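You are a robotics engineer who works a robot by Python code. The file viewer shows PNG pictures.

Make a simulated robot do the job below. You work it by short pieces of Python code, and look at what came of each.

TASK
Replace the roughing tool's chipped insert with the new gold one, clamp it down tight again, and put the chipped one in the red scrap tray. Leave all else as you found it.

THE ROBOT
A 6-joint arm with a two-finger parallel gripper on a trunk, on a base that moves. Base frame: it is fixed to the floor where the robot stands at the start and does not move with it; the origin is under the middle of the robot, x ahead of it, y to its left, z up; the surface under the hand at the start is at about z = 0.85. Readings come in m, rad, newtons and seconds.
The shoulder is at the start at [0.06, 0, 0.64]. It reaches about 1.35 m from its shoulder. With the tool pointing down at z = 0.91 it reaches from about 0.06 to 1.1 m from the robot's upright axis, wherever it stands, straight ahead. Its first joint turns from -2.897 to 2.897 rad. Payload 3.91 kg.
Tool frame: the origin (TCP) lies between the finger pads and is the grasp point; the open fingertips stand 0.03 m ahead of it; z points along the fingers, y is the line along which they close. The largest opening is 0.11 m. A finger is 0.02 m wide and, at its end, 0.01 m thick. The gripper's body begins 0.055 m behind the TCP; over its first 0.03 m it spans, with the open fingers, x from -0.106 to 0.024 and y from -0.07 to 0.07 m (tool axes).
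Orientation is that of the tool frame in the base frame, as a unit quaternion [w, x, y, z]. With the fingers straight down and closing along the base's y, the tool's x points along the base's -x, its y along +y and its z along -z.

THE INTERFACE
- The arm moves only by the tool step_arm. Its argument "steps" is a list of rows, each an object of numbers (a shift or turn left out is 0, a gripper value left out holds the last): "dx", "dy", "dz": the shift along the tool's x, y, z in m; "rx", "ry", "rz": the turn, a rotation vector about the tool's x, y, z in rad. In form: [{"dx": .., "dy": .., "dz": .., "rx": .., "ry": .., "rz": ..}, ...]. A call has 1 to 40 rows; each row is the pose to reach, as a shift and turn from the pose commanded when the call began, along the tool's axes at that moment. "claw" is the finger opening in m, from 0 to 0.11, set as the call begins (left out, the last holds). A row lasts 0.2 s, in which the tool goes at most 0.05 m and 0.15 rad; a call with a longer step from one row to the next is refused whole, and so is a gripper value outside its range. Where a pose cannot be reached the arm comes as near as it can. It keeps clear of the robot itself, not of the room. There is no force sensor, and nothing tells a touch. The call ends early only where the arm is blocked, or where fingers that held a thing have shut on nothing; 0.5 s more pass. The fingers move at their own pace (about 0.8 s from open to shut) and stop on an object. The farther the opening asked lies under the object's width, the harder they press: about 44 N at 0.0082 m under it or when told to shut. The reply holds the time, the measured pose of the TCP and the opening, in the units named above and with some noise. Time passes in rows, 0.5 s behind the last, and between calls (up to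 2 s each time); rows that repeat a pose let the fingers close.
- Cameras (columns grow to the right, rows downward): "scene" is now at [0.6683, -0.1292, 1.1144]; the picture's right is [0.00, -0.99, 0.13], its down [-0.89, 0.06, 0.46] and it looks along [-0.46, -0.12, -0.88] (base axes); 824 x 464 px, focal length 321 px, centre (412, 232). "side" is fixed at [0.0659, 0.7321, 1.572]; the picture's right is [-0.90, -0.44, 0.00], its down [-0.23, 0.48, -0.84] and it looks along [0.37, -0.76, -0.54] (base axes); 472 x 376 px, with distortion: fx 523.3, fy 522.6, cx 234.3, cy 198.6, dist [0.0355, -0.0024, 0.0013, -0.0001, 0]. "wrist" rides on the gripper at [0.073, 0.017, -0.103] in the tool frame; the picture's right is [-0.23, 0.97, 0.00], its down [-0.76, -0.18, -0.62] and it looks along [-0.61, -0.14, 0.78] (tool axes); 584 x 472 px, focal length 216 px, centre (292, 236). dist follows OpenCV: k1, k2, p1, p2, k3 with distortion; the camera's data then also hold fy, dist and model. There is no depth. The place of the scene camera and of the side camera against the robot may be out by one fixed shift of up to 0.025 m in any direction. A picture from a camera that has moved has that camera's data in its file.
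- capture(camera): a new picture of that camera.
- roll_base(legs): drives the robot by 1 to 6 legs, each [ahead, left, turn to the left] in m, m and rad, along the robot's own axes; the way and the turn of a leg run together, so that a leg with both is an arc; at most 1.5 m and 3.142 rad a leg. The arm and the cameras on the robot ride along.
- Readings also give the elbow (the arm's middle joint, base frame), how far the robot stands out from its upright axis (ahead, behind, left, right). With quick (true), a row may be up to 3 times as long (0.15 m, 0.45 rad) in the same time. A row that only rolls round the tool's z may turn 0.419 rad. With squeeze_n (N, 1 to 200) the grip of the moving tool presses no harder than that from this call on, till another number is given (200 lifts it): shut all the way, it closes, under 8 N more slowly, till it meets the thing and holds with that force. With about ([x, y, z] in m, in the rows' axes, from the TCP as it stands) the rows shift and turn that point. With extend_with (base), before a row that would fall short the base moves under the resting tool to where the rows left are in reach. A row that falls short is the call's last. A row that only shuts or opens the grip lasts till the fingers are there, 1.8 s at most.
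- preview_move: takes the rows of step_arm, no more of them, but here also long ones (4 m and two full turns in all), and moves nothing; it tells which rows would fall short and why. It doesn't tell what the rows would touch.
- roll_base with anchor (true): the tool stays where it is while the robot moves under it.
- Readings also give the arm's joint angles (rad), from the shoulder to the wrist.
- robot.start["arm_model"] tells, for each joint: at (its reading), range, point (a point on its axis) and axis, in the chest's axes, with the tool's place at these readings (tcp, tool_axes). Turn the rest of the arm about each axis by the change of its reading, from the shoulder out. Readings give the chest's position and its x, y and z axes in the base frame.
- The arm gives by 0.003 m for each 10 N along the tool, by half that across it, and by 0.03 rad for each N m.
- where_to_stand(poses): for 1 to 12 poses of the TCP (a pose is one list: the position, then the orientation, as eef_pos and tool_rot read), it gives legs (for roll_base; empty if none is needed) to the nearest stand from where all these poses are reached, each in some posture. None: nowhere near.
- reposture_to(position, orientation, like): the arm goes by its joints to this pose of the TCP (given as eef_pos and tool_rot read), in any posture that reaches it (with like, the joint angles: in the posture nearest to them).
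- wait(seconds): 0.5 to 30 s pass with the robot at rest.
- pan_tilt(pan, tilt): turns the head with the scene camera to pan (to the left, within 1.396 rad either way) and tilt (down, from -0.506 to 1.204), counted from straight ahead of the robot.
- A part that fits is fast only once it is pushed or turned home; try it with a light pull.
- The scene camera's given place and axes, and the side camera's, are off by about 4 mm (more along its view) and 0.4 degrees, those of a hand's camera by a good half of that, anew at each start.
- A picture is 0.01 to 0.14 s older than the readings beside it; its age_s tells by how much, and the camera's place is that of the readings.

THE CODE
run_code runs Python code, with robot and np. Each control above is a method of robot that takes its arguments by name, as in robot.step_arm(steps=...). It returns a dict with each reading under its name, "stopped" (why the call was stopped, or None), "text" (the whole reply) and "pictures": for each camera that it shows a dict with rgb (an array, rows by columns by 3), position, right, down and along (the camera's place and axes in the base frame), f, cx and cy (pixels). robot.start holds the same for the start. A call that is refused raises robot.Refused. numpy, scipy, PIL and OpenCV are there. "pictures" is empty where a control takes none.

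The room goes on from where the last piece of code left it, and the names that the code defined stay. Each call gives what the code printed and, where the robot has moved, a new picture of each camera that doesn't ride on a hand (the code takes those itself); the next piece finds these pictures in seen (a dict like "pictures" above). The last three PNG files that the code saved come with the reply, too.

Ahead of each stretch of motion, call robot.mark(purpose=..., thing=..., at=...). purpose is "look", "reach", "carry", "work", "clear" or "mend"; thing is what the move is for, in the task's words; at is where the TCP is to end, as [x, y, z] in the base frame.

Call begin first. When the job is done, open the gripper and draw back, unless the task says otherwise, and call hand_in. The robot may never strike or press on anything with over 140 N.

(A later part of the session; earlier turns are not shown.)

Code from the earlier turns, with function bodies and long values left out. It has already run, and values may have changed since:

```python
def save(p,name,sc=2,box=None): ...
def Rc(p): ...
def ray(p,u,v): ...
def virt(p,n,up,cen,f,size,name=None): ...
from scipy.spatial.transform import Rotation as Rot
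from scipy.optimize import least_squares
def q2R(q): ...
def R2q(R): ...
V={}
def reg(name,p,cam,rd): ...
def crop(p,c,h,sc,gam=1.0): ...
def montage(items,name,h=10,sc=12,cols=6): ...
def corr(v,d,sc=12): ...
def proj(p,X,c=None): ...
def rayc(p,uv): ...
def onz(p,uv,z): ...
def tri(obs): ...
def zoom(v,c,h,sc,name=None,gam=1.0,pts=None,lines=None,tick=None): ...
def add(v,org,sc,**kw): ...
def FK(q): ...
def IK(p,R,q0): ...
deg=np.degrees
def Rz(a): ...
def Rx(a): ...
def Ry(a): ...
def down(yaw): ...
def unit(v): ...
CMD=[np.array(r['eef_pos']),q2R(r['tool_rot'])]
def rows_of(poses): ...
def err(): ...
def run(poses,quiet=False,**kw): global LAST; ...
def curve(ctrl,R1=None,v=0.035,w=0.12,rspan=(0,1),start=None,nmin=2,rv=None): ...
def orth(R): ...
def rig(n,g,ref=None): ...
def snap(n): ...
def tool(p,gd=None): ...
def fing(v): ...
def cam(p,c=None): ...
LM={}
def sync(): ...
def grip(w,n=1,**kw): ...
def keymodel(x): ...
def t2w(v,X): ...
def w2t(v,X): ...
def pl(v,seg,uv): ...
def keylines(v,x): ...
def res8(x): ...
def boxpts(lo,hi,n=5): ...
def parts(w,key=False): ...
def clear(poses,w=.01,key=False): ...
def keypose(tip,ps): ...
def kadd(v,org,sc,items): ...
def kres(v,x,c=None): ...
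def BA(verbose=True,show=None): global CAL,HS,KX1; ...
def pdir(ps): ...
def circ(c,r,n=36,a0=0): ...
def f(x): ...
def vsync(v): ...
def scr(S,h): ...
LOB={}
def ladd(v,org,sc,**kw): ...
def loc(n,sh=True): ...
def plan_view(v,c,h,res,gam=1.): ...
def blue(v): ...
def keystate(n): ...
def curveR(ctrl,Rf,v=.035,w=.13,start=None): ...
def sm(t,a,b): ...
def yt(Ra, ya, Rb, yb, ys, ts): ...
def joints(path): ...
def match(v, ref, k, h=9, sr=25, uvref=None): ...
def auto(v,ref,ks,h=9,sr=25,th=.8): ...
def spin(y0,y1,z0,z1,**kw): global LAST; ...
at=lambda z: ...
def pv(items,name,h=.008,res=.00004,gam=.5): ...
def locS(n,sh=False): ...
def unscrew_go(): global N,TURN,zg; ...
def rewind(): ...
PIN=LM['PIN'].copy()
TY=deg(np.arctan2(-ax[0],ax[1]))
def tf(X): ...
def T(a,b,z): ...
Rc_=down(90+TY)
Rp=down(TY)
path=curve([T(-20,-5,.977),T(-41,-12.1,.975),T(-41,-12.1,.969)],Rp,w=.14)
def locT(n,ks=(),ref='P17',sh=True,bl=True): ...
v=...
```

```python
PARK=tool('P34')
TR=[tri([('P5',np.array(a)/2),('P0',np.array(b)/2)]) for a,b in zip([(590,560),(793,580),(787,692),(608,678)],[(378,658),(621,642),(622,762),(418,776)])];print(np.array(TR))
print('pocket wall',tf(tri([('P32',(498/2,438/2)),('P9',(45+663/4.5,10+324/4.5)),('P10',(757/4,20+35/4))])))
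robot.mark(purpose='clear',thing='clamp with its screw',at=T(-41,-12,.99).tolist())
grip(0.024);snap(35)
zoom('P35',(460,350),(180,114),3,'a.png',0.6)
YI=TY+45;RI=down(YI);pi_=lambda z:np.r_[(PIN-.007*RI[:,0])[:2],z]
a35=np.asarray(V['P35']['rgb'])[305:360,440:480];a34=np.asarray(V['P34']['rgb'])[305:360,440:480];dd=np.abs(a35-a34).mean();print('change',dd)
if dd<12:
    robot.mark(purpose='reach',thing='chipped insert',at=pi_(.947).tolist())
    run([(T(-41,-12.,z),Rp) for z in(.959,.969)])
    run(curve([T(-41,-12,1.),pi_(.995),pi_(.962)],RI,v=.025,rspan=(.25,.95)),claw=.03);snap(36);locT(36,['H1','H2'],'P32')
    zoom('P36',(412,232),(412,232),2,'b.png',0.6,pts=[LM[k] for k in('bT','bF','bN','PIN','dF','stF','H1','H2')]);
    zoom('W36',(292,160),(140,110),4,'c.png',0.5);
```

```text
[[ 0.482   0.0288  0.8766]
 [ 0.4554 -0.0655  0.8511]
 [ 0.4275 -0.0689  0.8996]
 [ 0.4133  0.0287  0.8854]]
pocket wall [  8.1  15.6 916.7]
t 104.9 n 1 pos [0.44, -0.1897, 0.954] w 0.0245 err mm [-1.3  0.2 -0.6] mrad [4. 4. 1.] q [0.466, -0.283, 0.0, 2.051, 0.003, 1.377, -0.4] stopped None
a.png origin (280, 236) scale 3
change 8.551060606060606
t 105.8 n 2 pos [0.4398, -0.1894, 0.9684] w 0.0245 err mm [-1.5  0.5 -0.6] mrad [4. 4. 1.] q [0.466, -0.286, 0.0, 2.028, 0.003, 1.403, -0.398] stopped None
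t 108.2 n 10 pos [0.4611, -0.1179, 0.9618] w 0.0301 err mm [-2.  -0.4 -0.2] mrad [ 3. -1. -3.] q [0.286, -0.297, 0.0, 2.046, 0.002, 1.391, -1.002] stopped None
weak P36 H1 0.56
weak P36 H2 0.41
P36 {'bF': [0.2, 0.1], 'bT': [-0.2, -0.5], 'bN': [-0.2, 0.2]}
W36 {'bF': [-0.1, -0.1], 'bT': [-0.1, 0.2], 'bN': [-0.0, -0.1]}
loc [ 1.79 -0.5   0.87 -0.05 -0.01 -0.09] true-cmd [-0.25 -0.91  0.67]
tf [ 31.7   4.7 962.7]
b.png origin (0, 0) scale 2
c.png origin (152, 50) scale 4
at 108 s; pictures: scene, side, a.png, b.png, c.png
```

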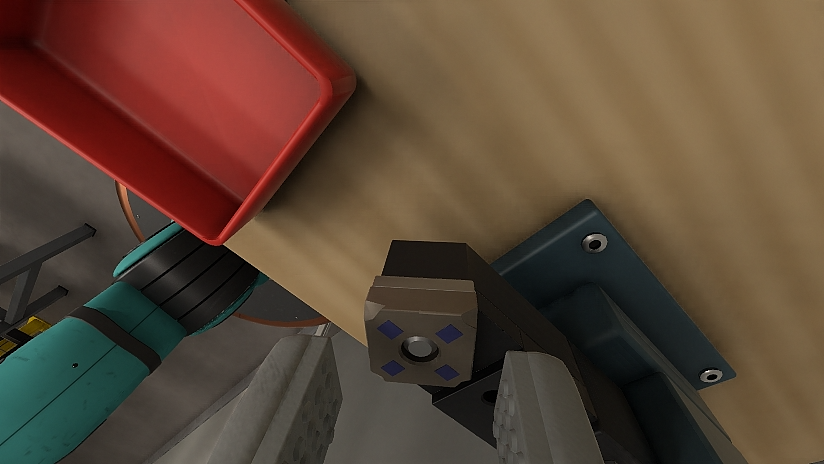

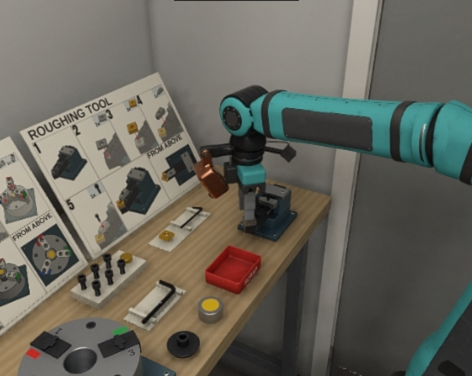

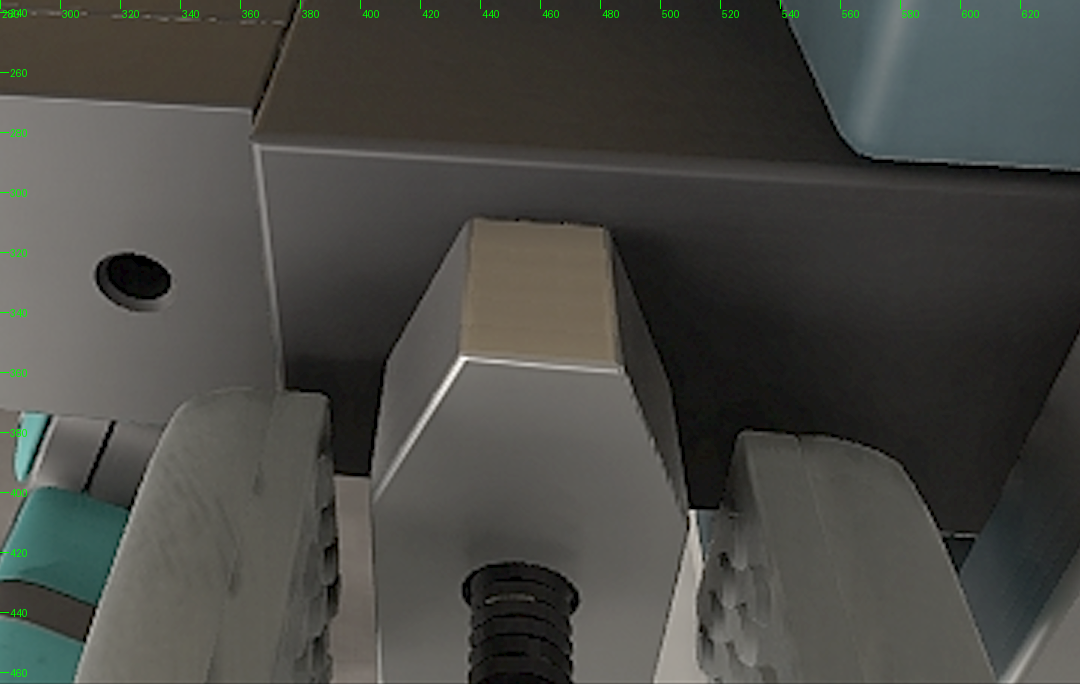

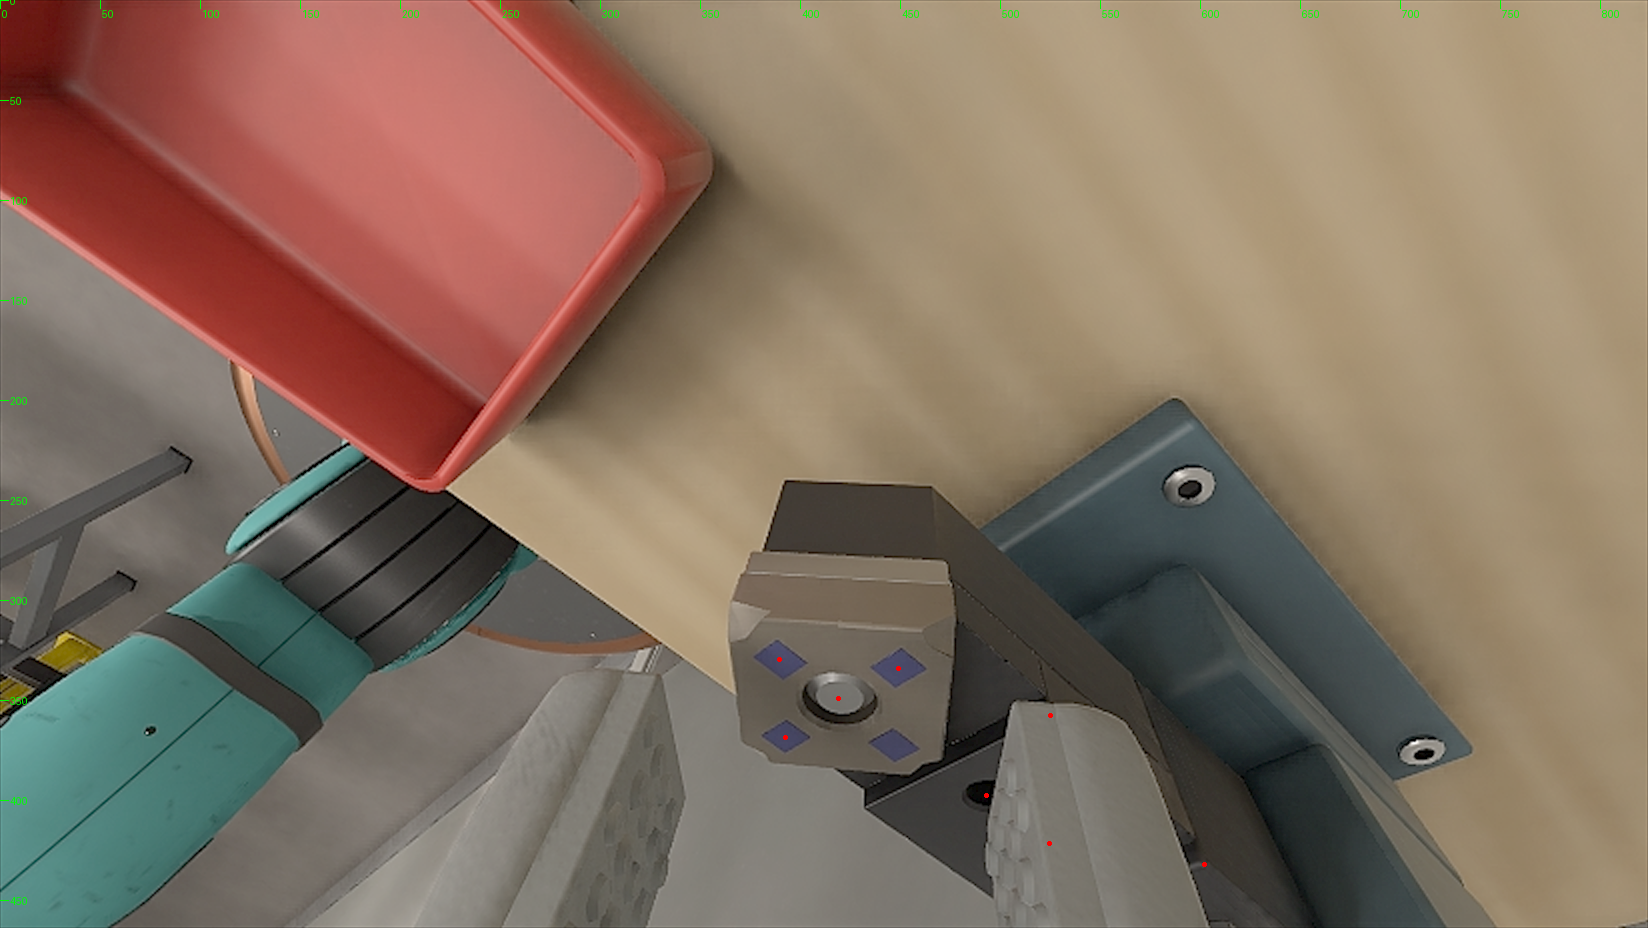

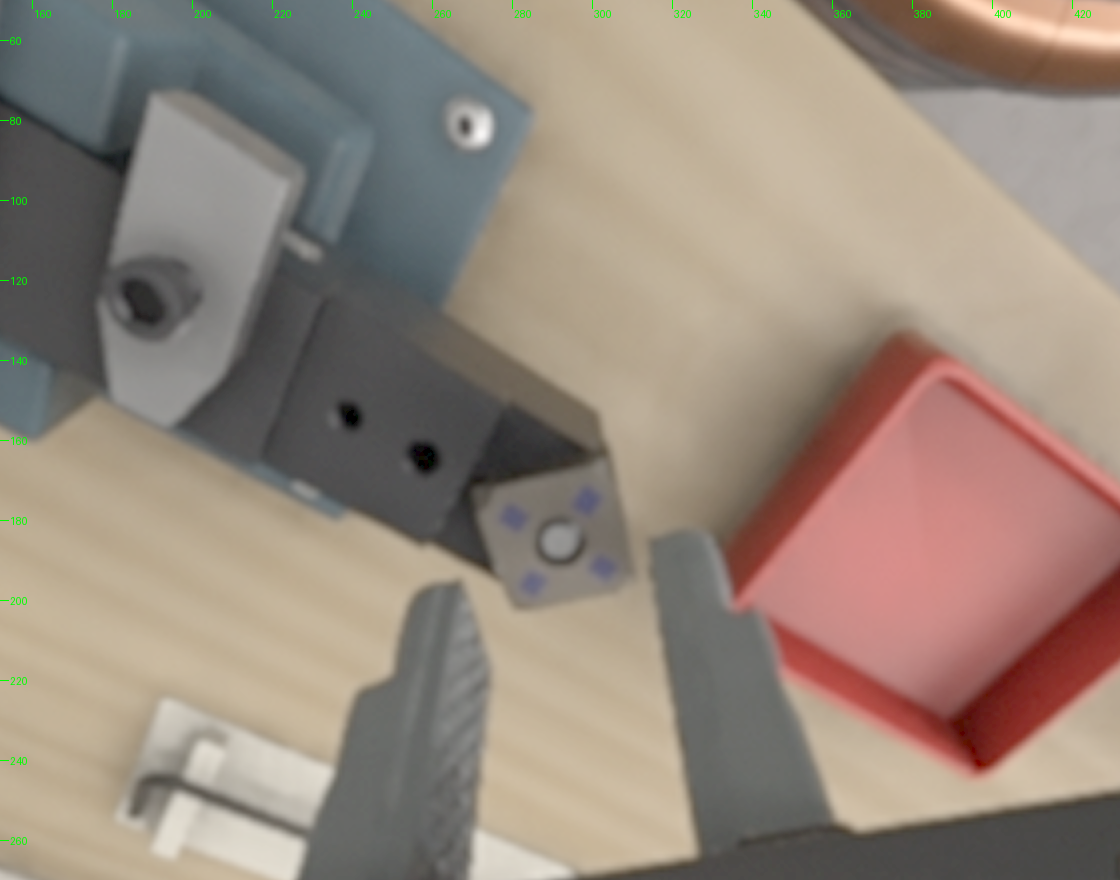

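```python
g=lambda a,b:(152+a/4,50+b/4)
TR=np.array([tri([('P36',(215,245)),('W36',g(940,362))]),tri([('P36',(332,87.5)),('W36',g(728,606)),('P5',(396,290))]),tri([('P5',(295,280)),('P0',(189,329)),('W36',g(980,775))])]);print(TR)
TC=(TR[0]+TR[2])/2;print('tray',TC)
ladd('P36',(0,0),2,C1=(1190,487),C2=(1422,752),hF=(933,487),hT=(785,480));LOB['P36'].pop('H1',0)
ladd('W36',(152,50),4,C5=(468,125));loc(36)
dz=np.array([.0002,.0007,0])
run([(pi_(z)+dz,RI) for z in(.957,.951,.9475)]);grip(0.0,squeeze_n=30);snap(37);locT(37,['C1','hF','hT'],'P36')
robot.mark(purpose='carry',thing='chipped insert to the red scrap tray',at=[TC[0],TC[1],.888])
run([(pi_(z)+dz,RI) for z in(.949,.952,.956,.962)]);snap(38);locT(38,['C1','C2','hF','hT'],'P36',bl=False)
zoom('P37',(430,350),(170,114),3.5,'a.png',0.6)
zoom('P38',(430,350),(170,114),3.5,'b.png',0.6)
zoom('W38',(292,180),(60,45),8,'c.png',0.5);
```

```text
[[ 0.4042 -0.0629  0.8808]
 [ 0.4751 -0.0665  0.8726]
 [ 0.4837  0.0276  0.8788]]
tray [ 0.4439 -0.0177  0.8798]
P36 {'bF': [0.2, 0.2], 'bT': [-0.3, -0.4], 'bN': [-0.3, 0.4], 'C1': [-0.4, -1.0], 'C2': [-0.3, -0.0], 'hF': [-0.0, 0.3], 'hT': [0.7, 0.4]}
W36 {'bF': [-0.1, 0.2], 'bT': [-0.1, 0.4], 'bN': [0.0, 0.1], 'C5': [-0.8, 0.0]}
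loc [ 1.73 -0.62  0.73  1.72  0.5  -0.2 ] true-cmd [-0.31 -1.03  0.53]
t 109.1 n 3 pos [0.4629, -0.1166, 0.9474] w 0.0301 err mm [-0.4  0.2 -0.1] mrad [ 3. -1. -3.] q [0.284, -0.293, 0.0, 2.07, 0.003, 1.363, -1.0] stopped None
t 110.0 n 1 pos [0.4627, -0.1163, 0.9473] w 0.0251 err mm [-0.6  0.5 -0.2] mrad [ 3. -1. -3.] q [0.283, -0.293, 0.0, 2.072, 0.002, 1.365, -0.998] stopped None
P37 {'bF': [1.6, 0.6], 'bT': [0.6, -0.2], 'C1': [-1.4, -1.9], 'hF': [-1.2, 0.5], 'hT': [-0.5, 0.2]}
W37 {'bF': [-0.2, 0.2], 'bN': [-0.4, 0.1]}
loc [ 0.66 -0.88  0.2   3.95  1.01  0.31] true-cmd [ 0.03 -0.39 -0.  ]
tf [ 33.    5.1 947.5]
t 111.2 n 4 pos [0.4629, -0.1162, 0.9617] w 0.0251 err mm [-0.4  0.6 -0.3] mrad [ 4.  1. -3.] q [0.284, -0.297, 0.0, 2.047, 0.003, 1.391, -1.0] stopped None
P38 {'C1': [0.1, -1.2], 'C2': [-0.0, -0.1], 'hF': [0.0, 0.6], 'hT': [-0.0, 0.5]}
loc [-0.53 -1.48 -1.34  0.97 -0.    0.6 ] true-cmd [-0.97 -0.9  -1.64]
tf [ 32.4   4.2 960.4]
a.png origin (260, 236) scale 3.5
b.png origin (260, 236) scale 3.5
c.png origin (232, 135) scale 8
at 111 s; pictures: scene, side, a.png, b.png, c.png
```

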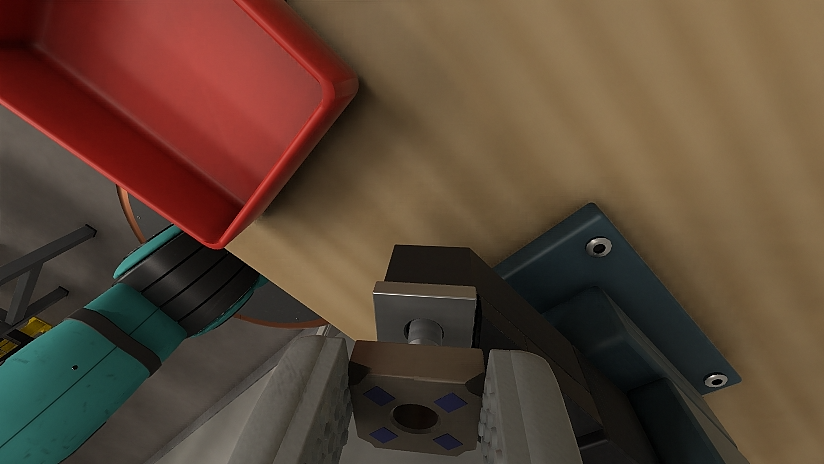

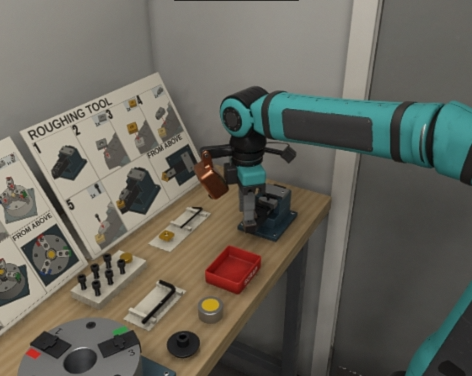

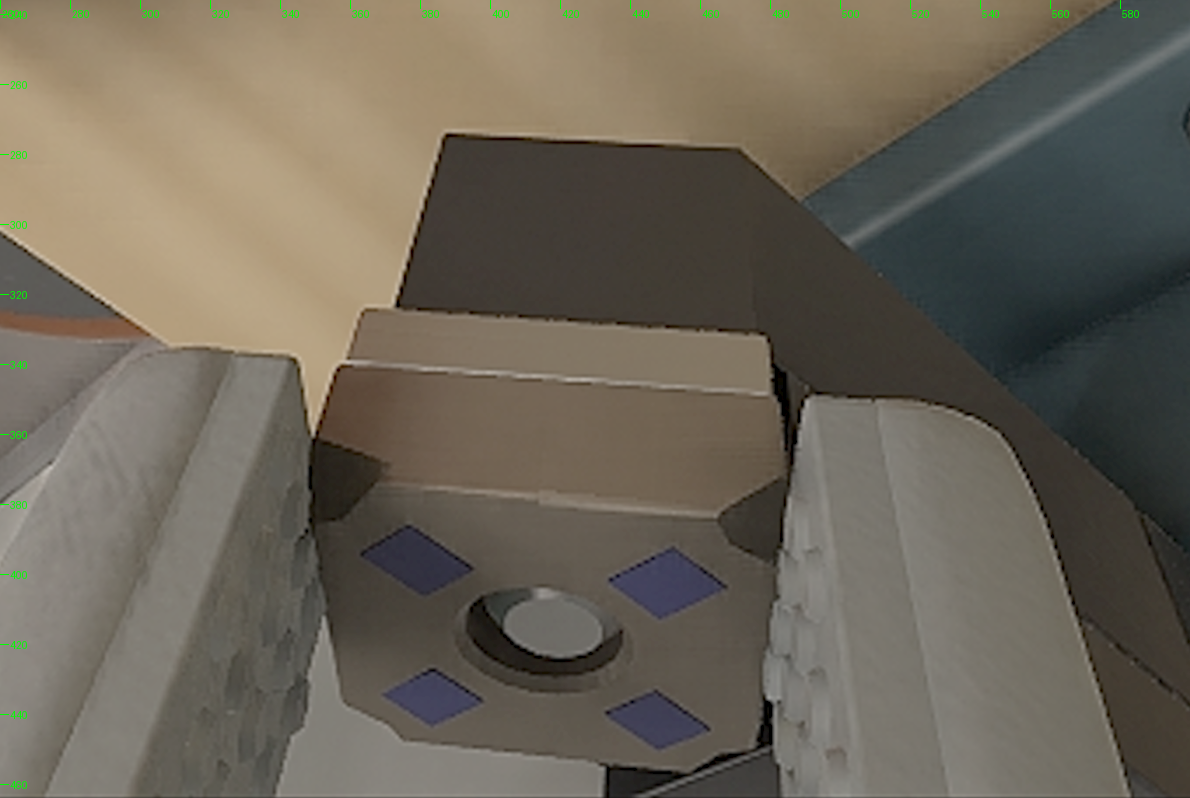

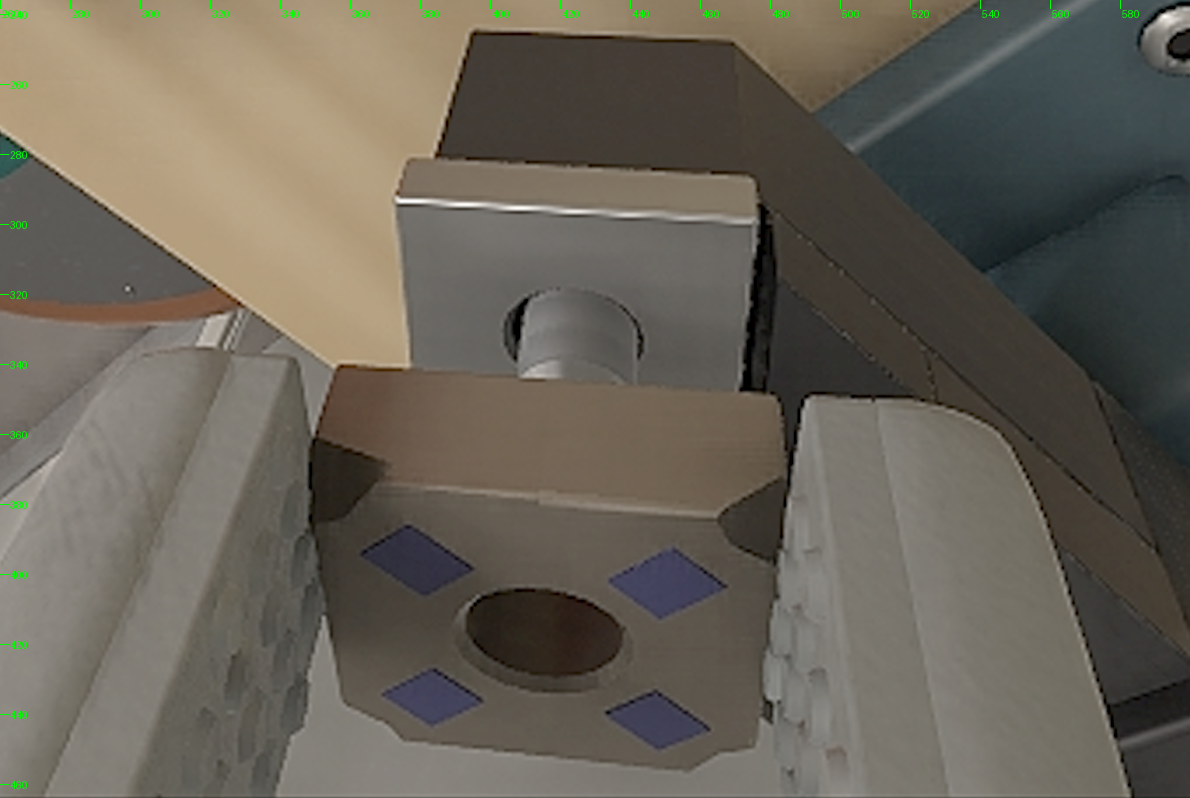

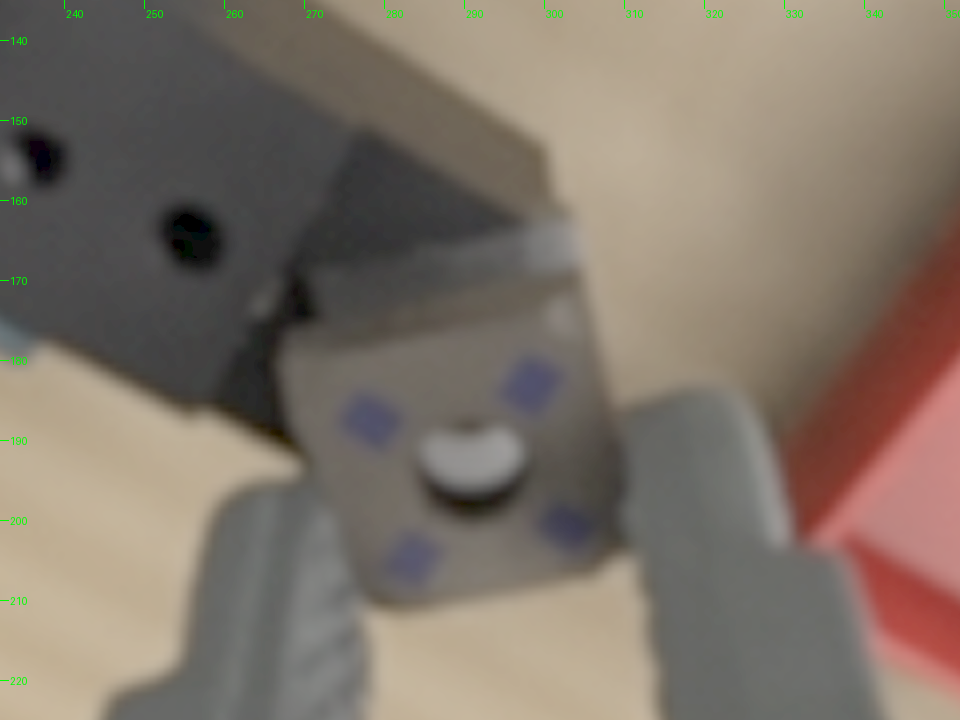

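```python
INS0=tool('P37')
pt=lambda z:np.array([TC[0],TC[1],z])
run(curve([pi_(.972),pt(.972),pt(.92)],RI,v=.025));snap(39)
zoom('P39',(412,232),(412,232),1.5,'a.png',0.7,pts=list(TR)+[pt(.854)])
zoom('W39',(292,180),(150,120),4,'b.png',0.7,pts=list(TR)+[pt(.854),TR[0]+TR[2]-TR[1]]);
```

```text
t 113.2 n 7 pos [0.4431, -0.0175, 0.9205] w 0.0251 err mm [-0.8  0.2  0.5] mrad [ 4.  1. -3.] q [0.047, -0.351, 0.0, 2.162, 0.003, 1.328, -0.763] stopped None
a.png origin (0, 0) scale 1.5
b.png origin (142, 60) scale 4
at 113 s; pictures: scene, side, a.png, b.png
```

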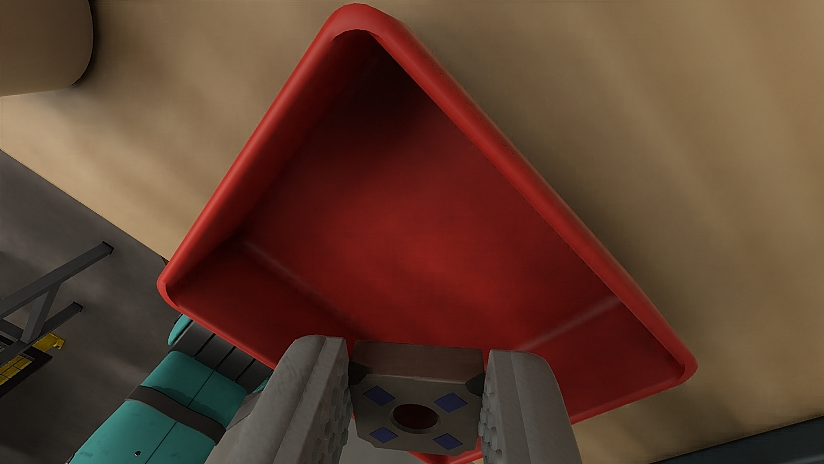

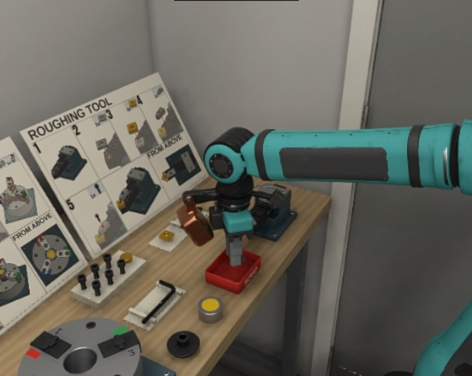

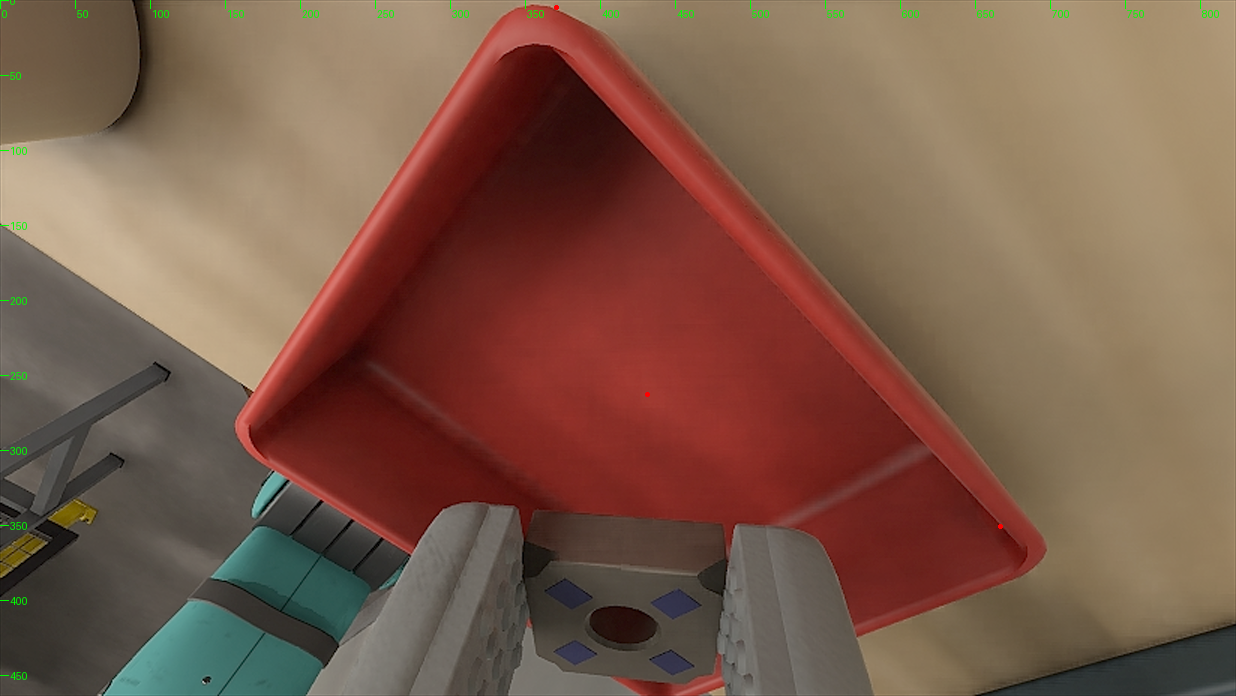

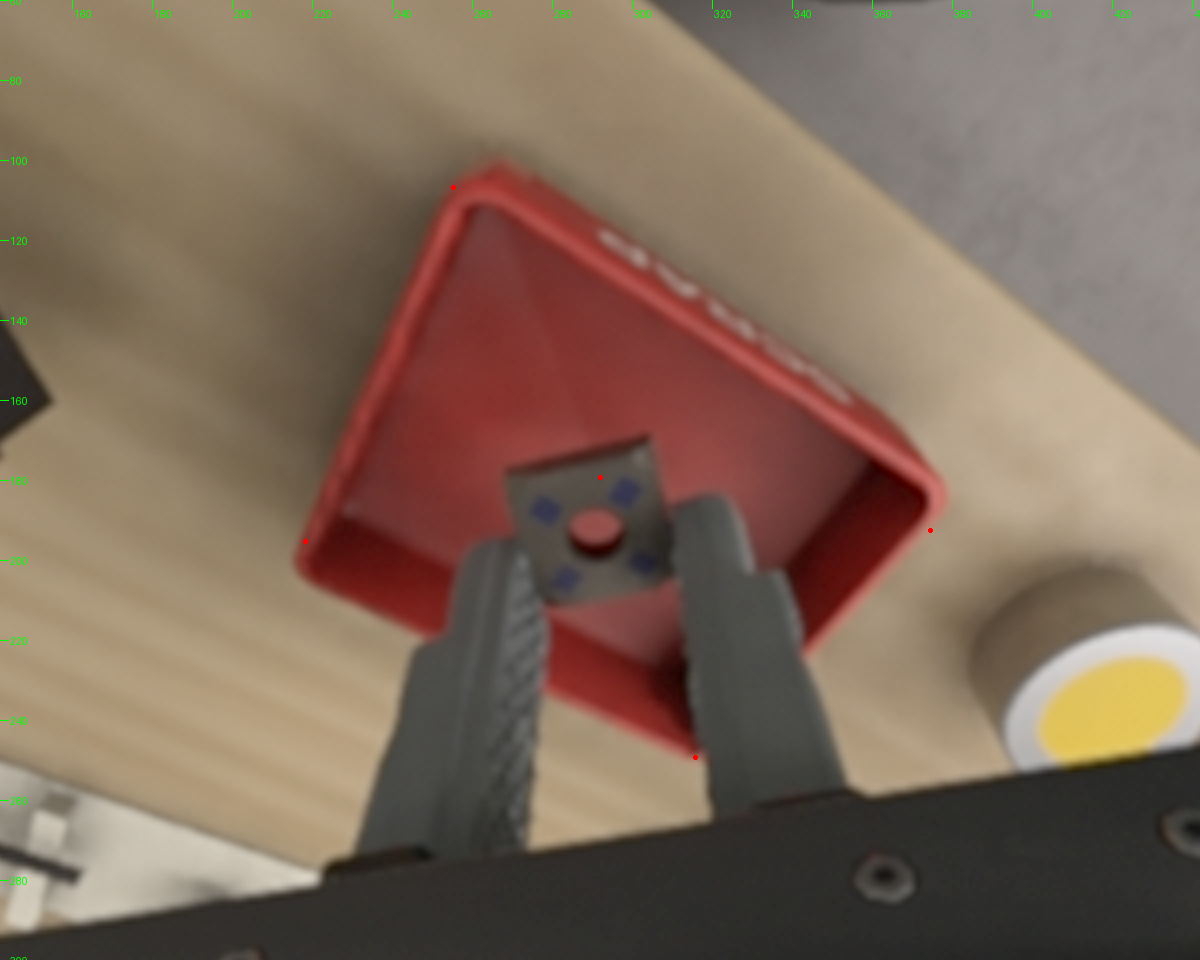

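```python
fl=tri([('P39',(357/1.5,358/1.5)),('W36',g(940,362))][:1]+[('P36',(72/2,88/2))]);print('floor corner',fl)
run([(pt(z),RI) for z in(.911,.899,.891,.888)])
robot.mark(purpose='clear',thing='chipped insert in the red scrap tray',at=pt(.93).tolist())
grip(0.032);snap(40)
G=np.array([LM[k] for k in('gFL','gFR','gNR','gNL')]);GC=G.mean(0);e=(G[0]-G[3]+G[1]-G[2]);e2=(G[0]-G[1]+G[3]-G[2]);GY=(deg(np.arctan2(e[1],e[0]))+deg(np.arctan2(-e2[0],e2[1])))/2;print(GC,GY)
RG=down(90+GY);pg=lambda z:np.r_[(GC-.007*RG[:,0])[:2],z]
robot.mark(purpose='reach',thing='new gold insert',at=pg(.8955).tolist())
path=curve([pt(.92),pt(.955),pg(.955),pg(.915)],RG,rspan=(.3,.95));print(clear(path[3:],.034))
run(path,claw=.035);snap(41)
zoom('W40',(292,180),(150,120),2,'c.png',0.7)
zoom('P41',(430,260),(200,150),3,'a.png',0.8,pts=list(G))
zoom('W41',(292,180),(60,45),8,'b.png',0.8,pts=list(G));
```

```text
floor corner [0.41   0.0298 0.8544]
t 114.5 n 4 pos [0.4449, -0.0178, 0.8874] w 0.0251 err mm [ 1.  -0.1 -0.6] mrad [ 4.  1. -3.] q [0.047, -0.339, 0.0, 2.215, 0.003, 1.265, -0.764] stopped None
t 115.2 n 1 pos [0.4452, -0.0179, 0.8875] w 0.0319 err mm [ 1.3 -0.2 -0.5] mrad [ 4.  1. -3.] q [0.047, -0.337, 0.0, 2.215, 0.003, 1.265, -0.764] stopped None
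[ 0.6258 -0.0537  0.8715] -3.9733328058221193
{}
t 117.6 n 10 pos [0.6251, -0.0485, 0.9143] w 0.0351 err mm [-1.2 -1.8 -0.7] mrad [ 1.  1. -3.] q [0.086, -0.033, 0.0, 1.894, 0.002, 1.279, -1.583] stopped None
c.png origin (142, 60) scale 2
a.png origin (230, 110) scale 3
b.png origin (232, 135) scale 8
at 118 s; pictures: scene, side, c.png, a.png, b.png
```

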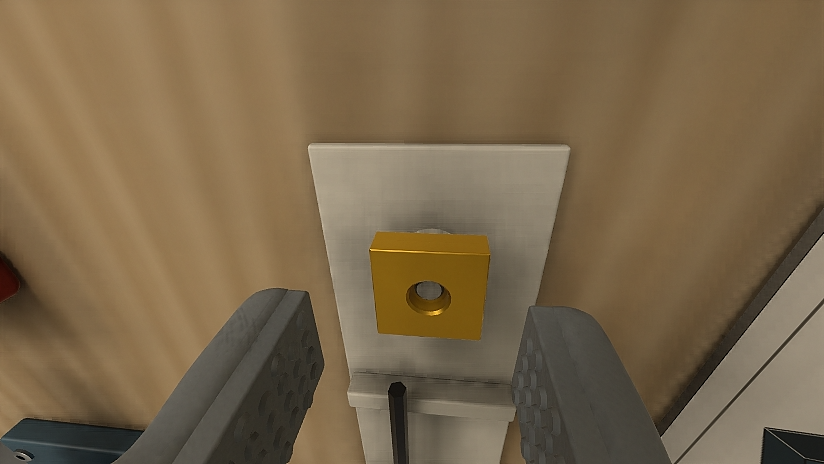

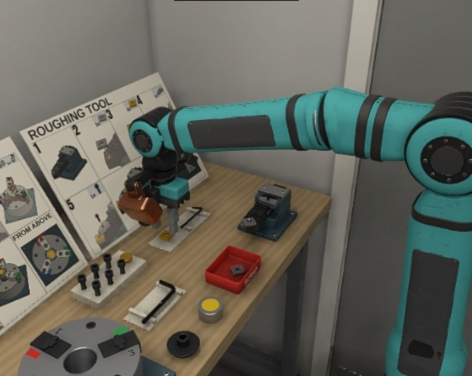

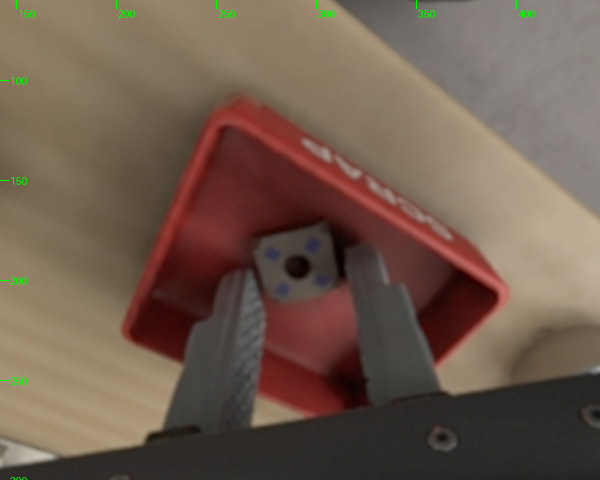

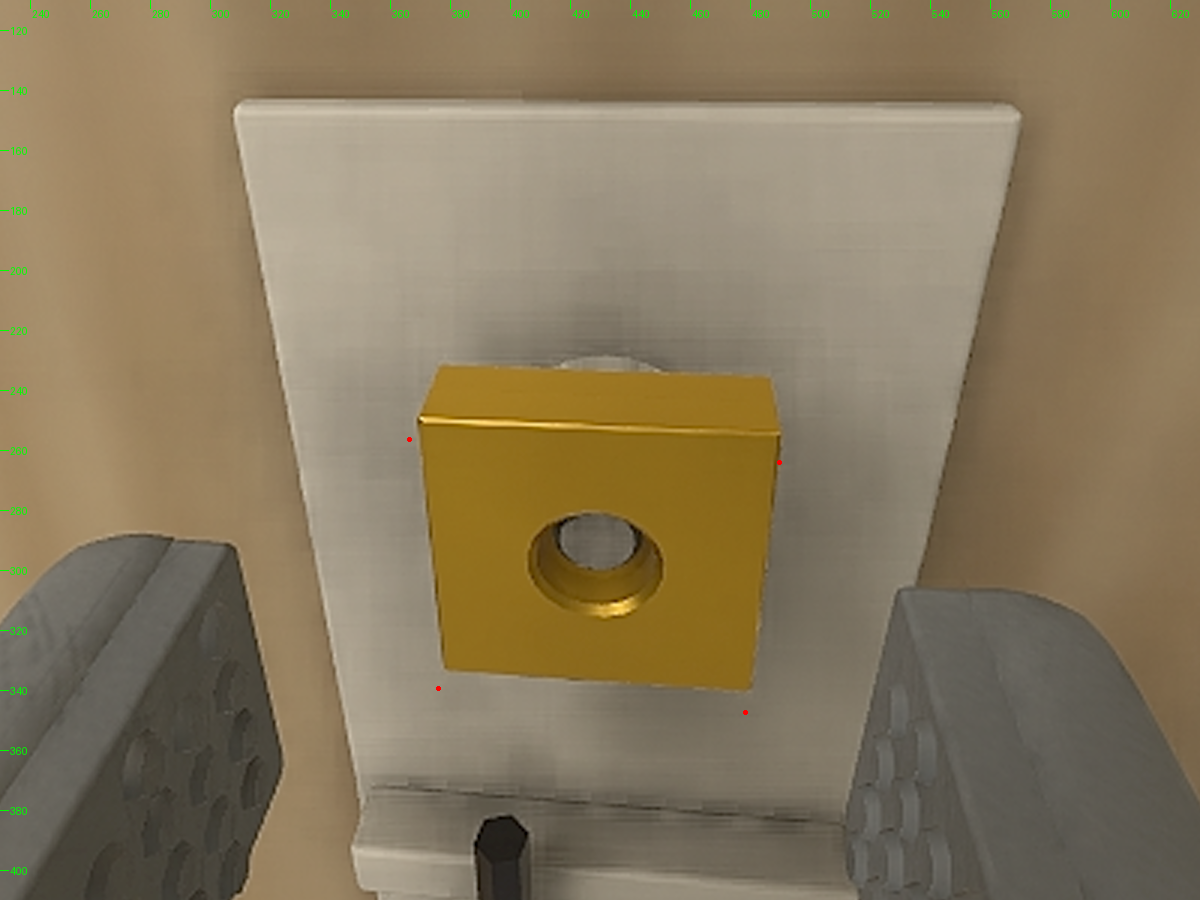

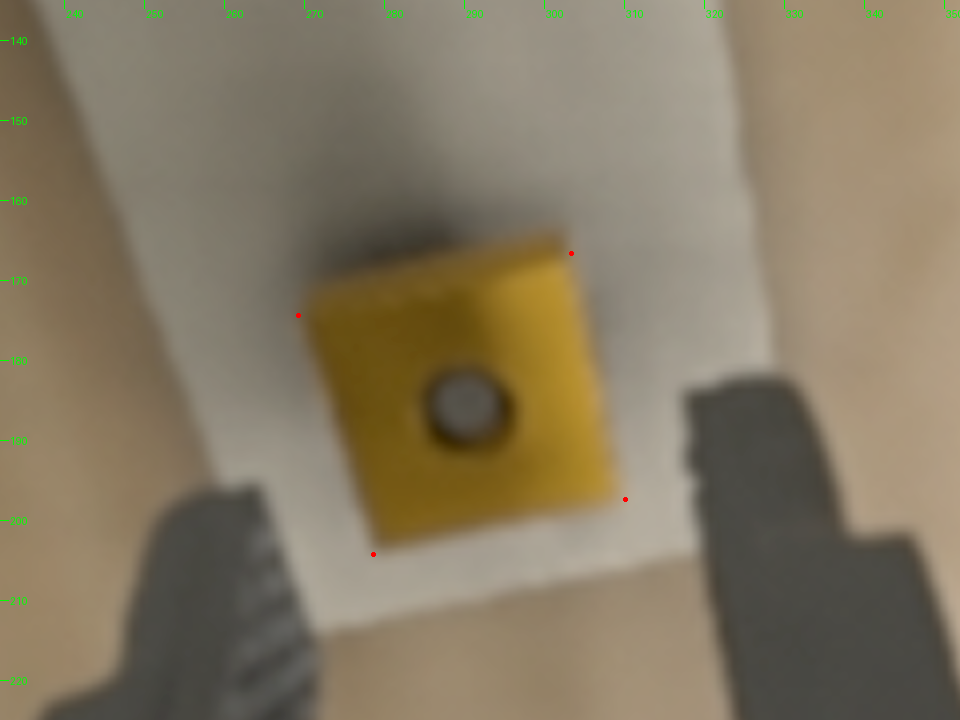

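```python
def sq(x):
    # centre of top (tool frame), rotvec, side, thickness
    R=Rot.from_rotvec(x[3:6]).as_matrix();h=x[6]/2
    return {(a,b,c):x[:3]+R@np.array([a*h,b*h,c*x[7]]) for a in(-1,1) for b in(-1,1) for c in(0,1)}
def fitsq(obs,x0,sig=(.01,.01,.01,.004,.004,.05,.0004,.001)):
    def f(x):
        m=sq(x);return np.concatenate([(proj(v,t2w(v,m[k]))-uv)/.5 for v,k,uv in obs]+[(x-x0)/sig])
    so=least_squares(f,x0,x_scale=1e-3);print((so.x*1000).round(2),'rms',np.sqrt((so.fun[:-8]**2).mean()).round(2)/2);return so.x
def ob(v,org,sc,d):return [(v,k,np.array(org)+np.array(uv)/sc) for k,uv in d.items()]
x=fitsq(ob('P41',(230,110),3,{(-1,1,0):(418,420),(-1,-1,0):(781,434),(1,-1,0):(751,691),(1,1,0):(445,669),(-1,1,1):(440,365),(-1,-1,1):(770,377)})+ob('W41',(232,135),8,{(1,-1,0):(302,312),(1,1,0):(568,258),(-1,1,0):(620,494),(-1,-1,0):(376,548)}),np.array([.007,0,.043,0,0,0,.0254,.008]))
xo=fitsq(ob('P37',(260,236),3.5,{(-1,1,1):(338,364),(-1,-1,1):(779,395)})+ob('W38',(232,135),8,{(1,-1,1):(276,322),(1,1,1):(572,268)}),np.array([.007,0,.025,0,0,0,x[6],x[7]]),(.01,.01,.01,.002,.002,.005,.0001,.0001))
d=x[:3]-[.0073,0,.0256];tgt=CMD[0]+CMD[1]@d;R1=CMD[1]@Rz(x[5]);print(tgt)
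run([(tgt+[0,0,z],R1) for z in(.012,.004,0)]);grip(0.0,squeeze_n=40);snap(42)
robot.mark(purpose='carry',thing='new gold insert onto the pin of the roughing tool',at=pi_(.948).tolist())
run([(tgt+[0,0,z],R1) for z in(.002,.006,.014)]);snap(43)
zoom('P43',(430,340),(170,114),3.5,'a.png',0.8)
zoom('W43',(292,180),(60,45),8,'b.png',0.8);
```

```text
[  4.47  -1.44  44.62  -0.02  -1.21 -11.44  24.78   7.53] rms 0.325
[ 7.9  -0.32 25.41 -0.58  0.08 -6.57 24.81  7.53] rms 0.8
[ 0.628 -0.044  0.896]
t 118.8 n 3 pos [0.6275, -0.0448, 0.8956] w 0.0351 err mm [-0.5 -0.8 -0.4] mrad [ 0.  0. -7.] q [0.08, -0.023, 0.0, 1.918, 0.002, 1.244, -1.587] stopped None
t 119.4 n 1 pos [0.6275, -0.0448, 0.8953] w 0.0246 err mm [-0.5 -0.8 -0.7] mrad [ 1.  1. -7.] q [0.08, -0.023, 0.0, 1.918, 0.002, 1.244, -1.587] stopped None
t 120.6 n 3 pos [0.6282, -0.0452, 0.9093] w 0.0246 err mm [ 0.2 -1.2 -0.7] mrad [ 1.  1. -7.] q [0.08, -0.026, 0.0, 1.897, 0.002, 1.271, -1.585] stopped None
a.png origin (260, 226) scale 3.5
b.png origin (232, 135) scale 8
at 121 s; pictures: scene, side, a.png, b.png
```

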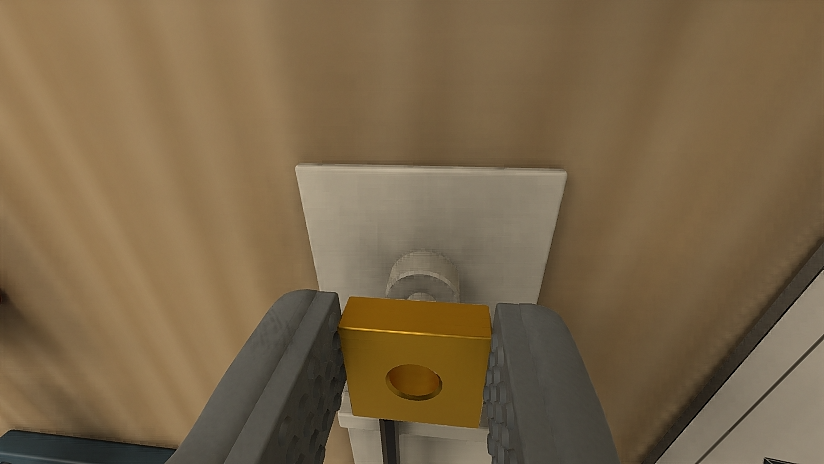

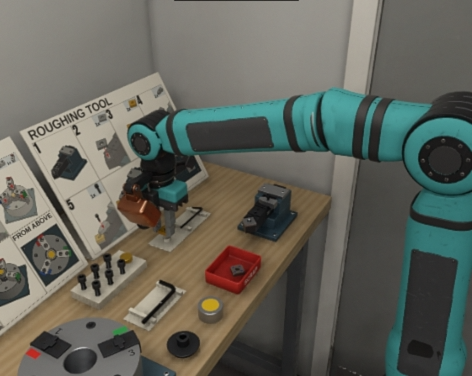

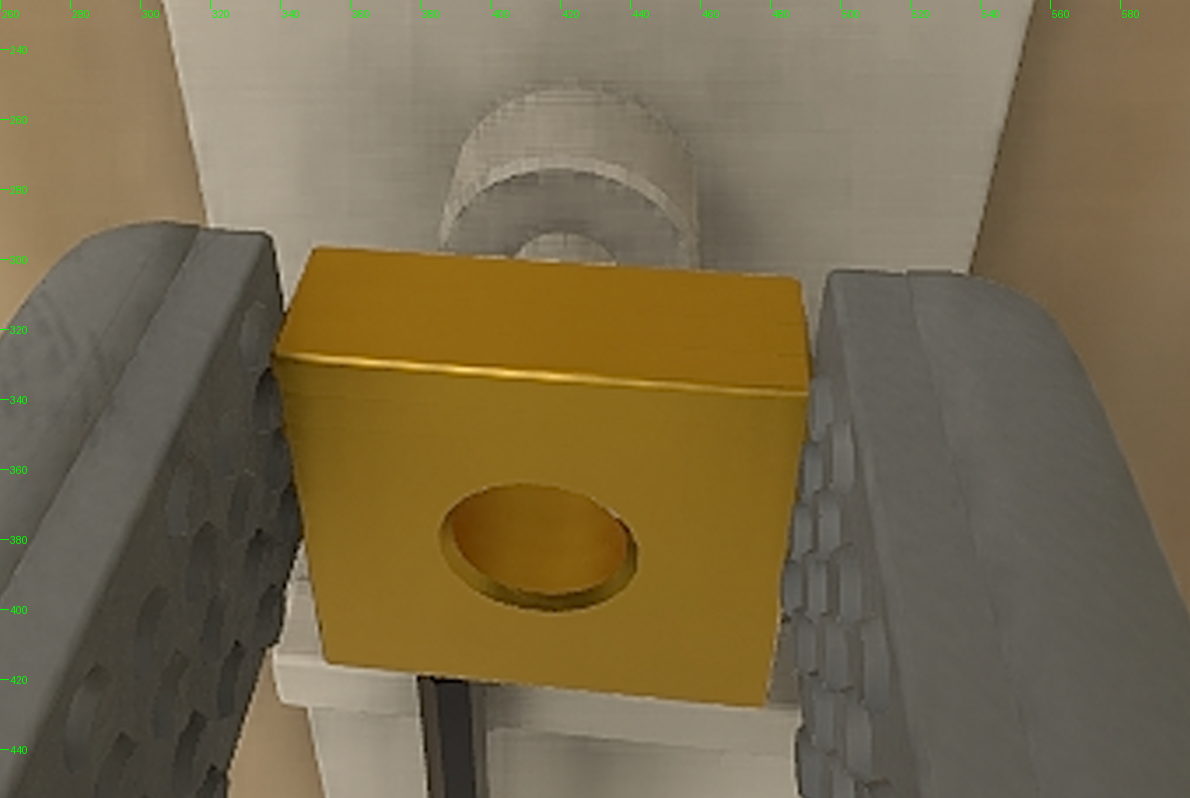

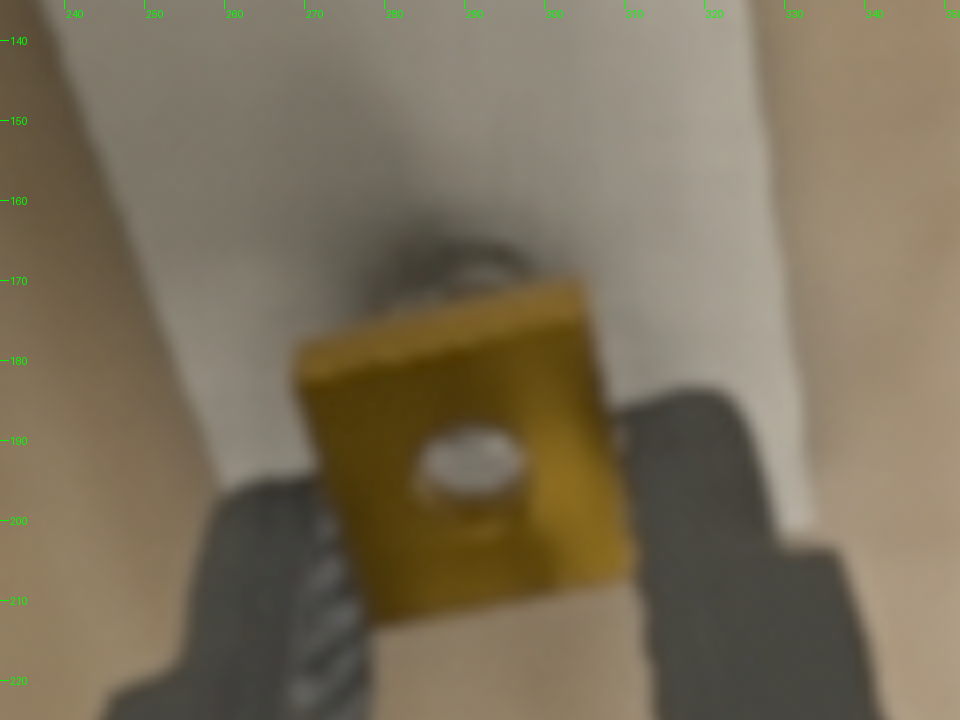

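```python
o43=ob('P43',(260,226),3.5,{(-1,1,0):(271,356),(-1,-1,0):(811,394),(1,-1,0):(766,708),(1,1,0):(326,662),(-1,1,1):(314,246),(-1,-1,1):(800,278)})+ob('W43',(232,135),8,{(1,-1,0):(292,384),(1,1,0):(589,324),(-1,1,0):(640,578),(-1,-1,0):(372,630)})
xg=fitsq(o43,np.array([.007,0,.0256,0,0,0,.025,.008]))
def pgi(z,R=RI):return np.r_[(PIN-R@xg[:3])[:2],z]
path=curve([CMD[0]+[0,0,.06],pgi(.98)+[.03,.015,0],pgi(.975),pgi(.9595)],RI,rspan=(.1,.85),v=.03);print(clear(path,.025))
run(path);snap(44);auto('W44','W36',['C5'],6,8);locT(44,['C1','C2','hF','hT'],'P38',bl=False)
print('insert centre - pin',(t2w('P44',xg[:3])-PIN)*1000)
zoom('P44',(430,350),(170,114),3.5,'a.png',0.7,pts=[t2w('P44',p) for p in sq(xg).values()])
zoom('W44',(292,180),(60,45),8,'b.png',0.7,pts=[PIN,LM['H1'],LM['H2']]);
```

```text
[ 6.7  -0.07 24.98  1.76  0.08 -4.04 24.43  7.34] rms 0.445
{('f', 'fix'): 0.017, ('f', 'tool'): 0.0}
t 123.3 n 11 pos [0.4608, -0.1175, 0.9587] w 0.0246 err mm [-2.1  0.1 -0.8] mrad [ 4.  8. -3.] q [0.286, -0.295, 0.0, 2.051, 0.002, 1.389, -1.004] stopped None
P44 {'C1': [-0.2, -1.0], 'C2': [-0.1, -0.0], 'hF': [0.1, 0.9], 'hT': [-0.2, 0.8]}
W44 {'C5': [-0.5, 0.6]}
loc [ 1.53 -1.14 -0.01  1.2  -0.09  0.83] true-cmd [-0.54 -1.01 -0.81]
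tf [ 31.5   4.2 958.7]
insert centre - pin [-0.6575 -0.8816 11.8957]
a.png origin (260, 236) scale 3.5
b.png origin (232, 135) scale 8
at 123 s; pictures: scene, side, a.png, b.png
```

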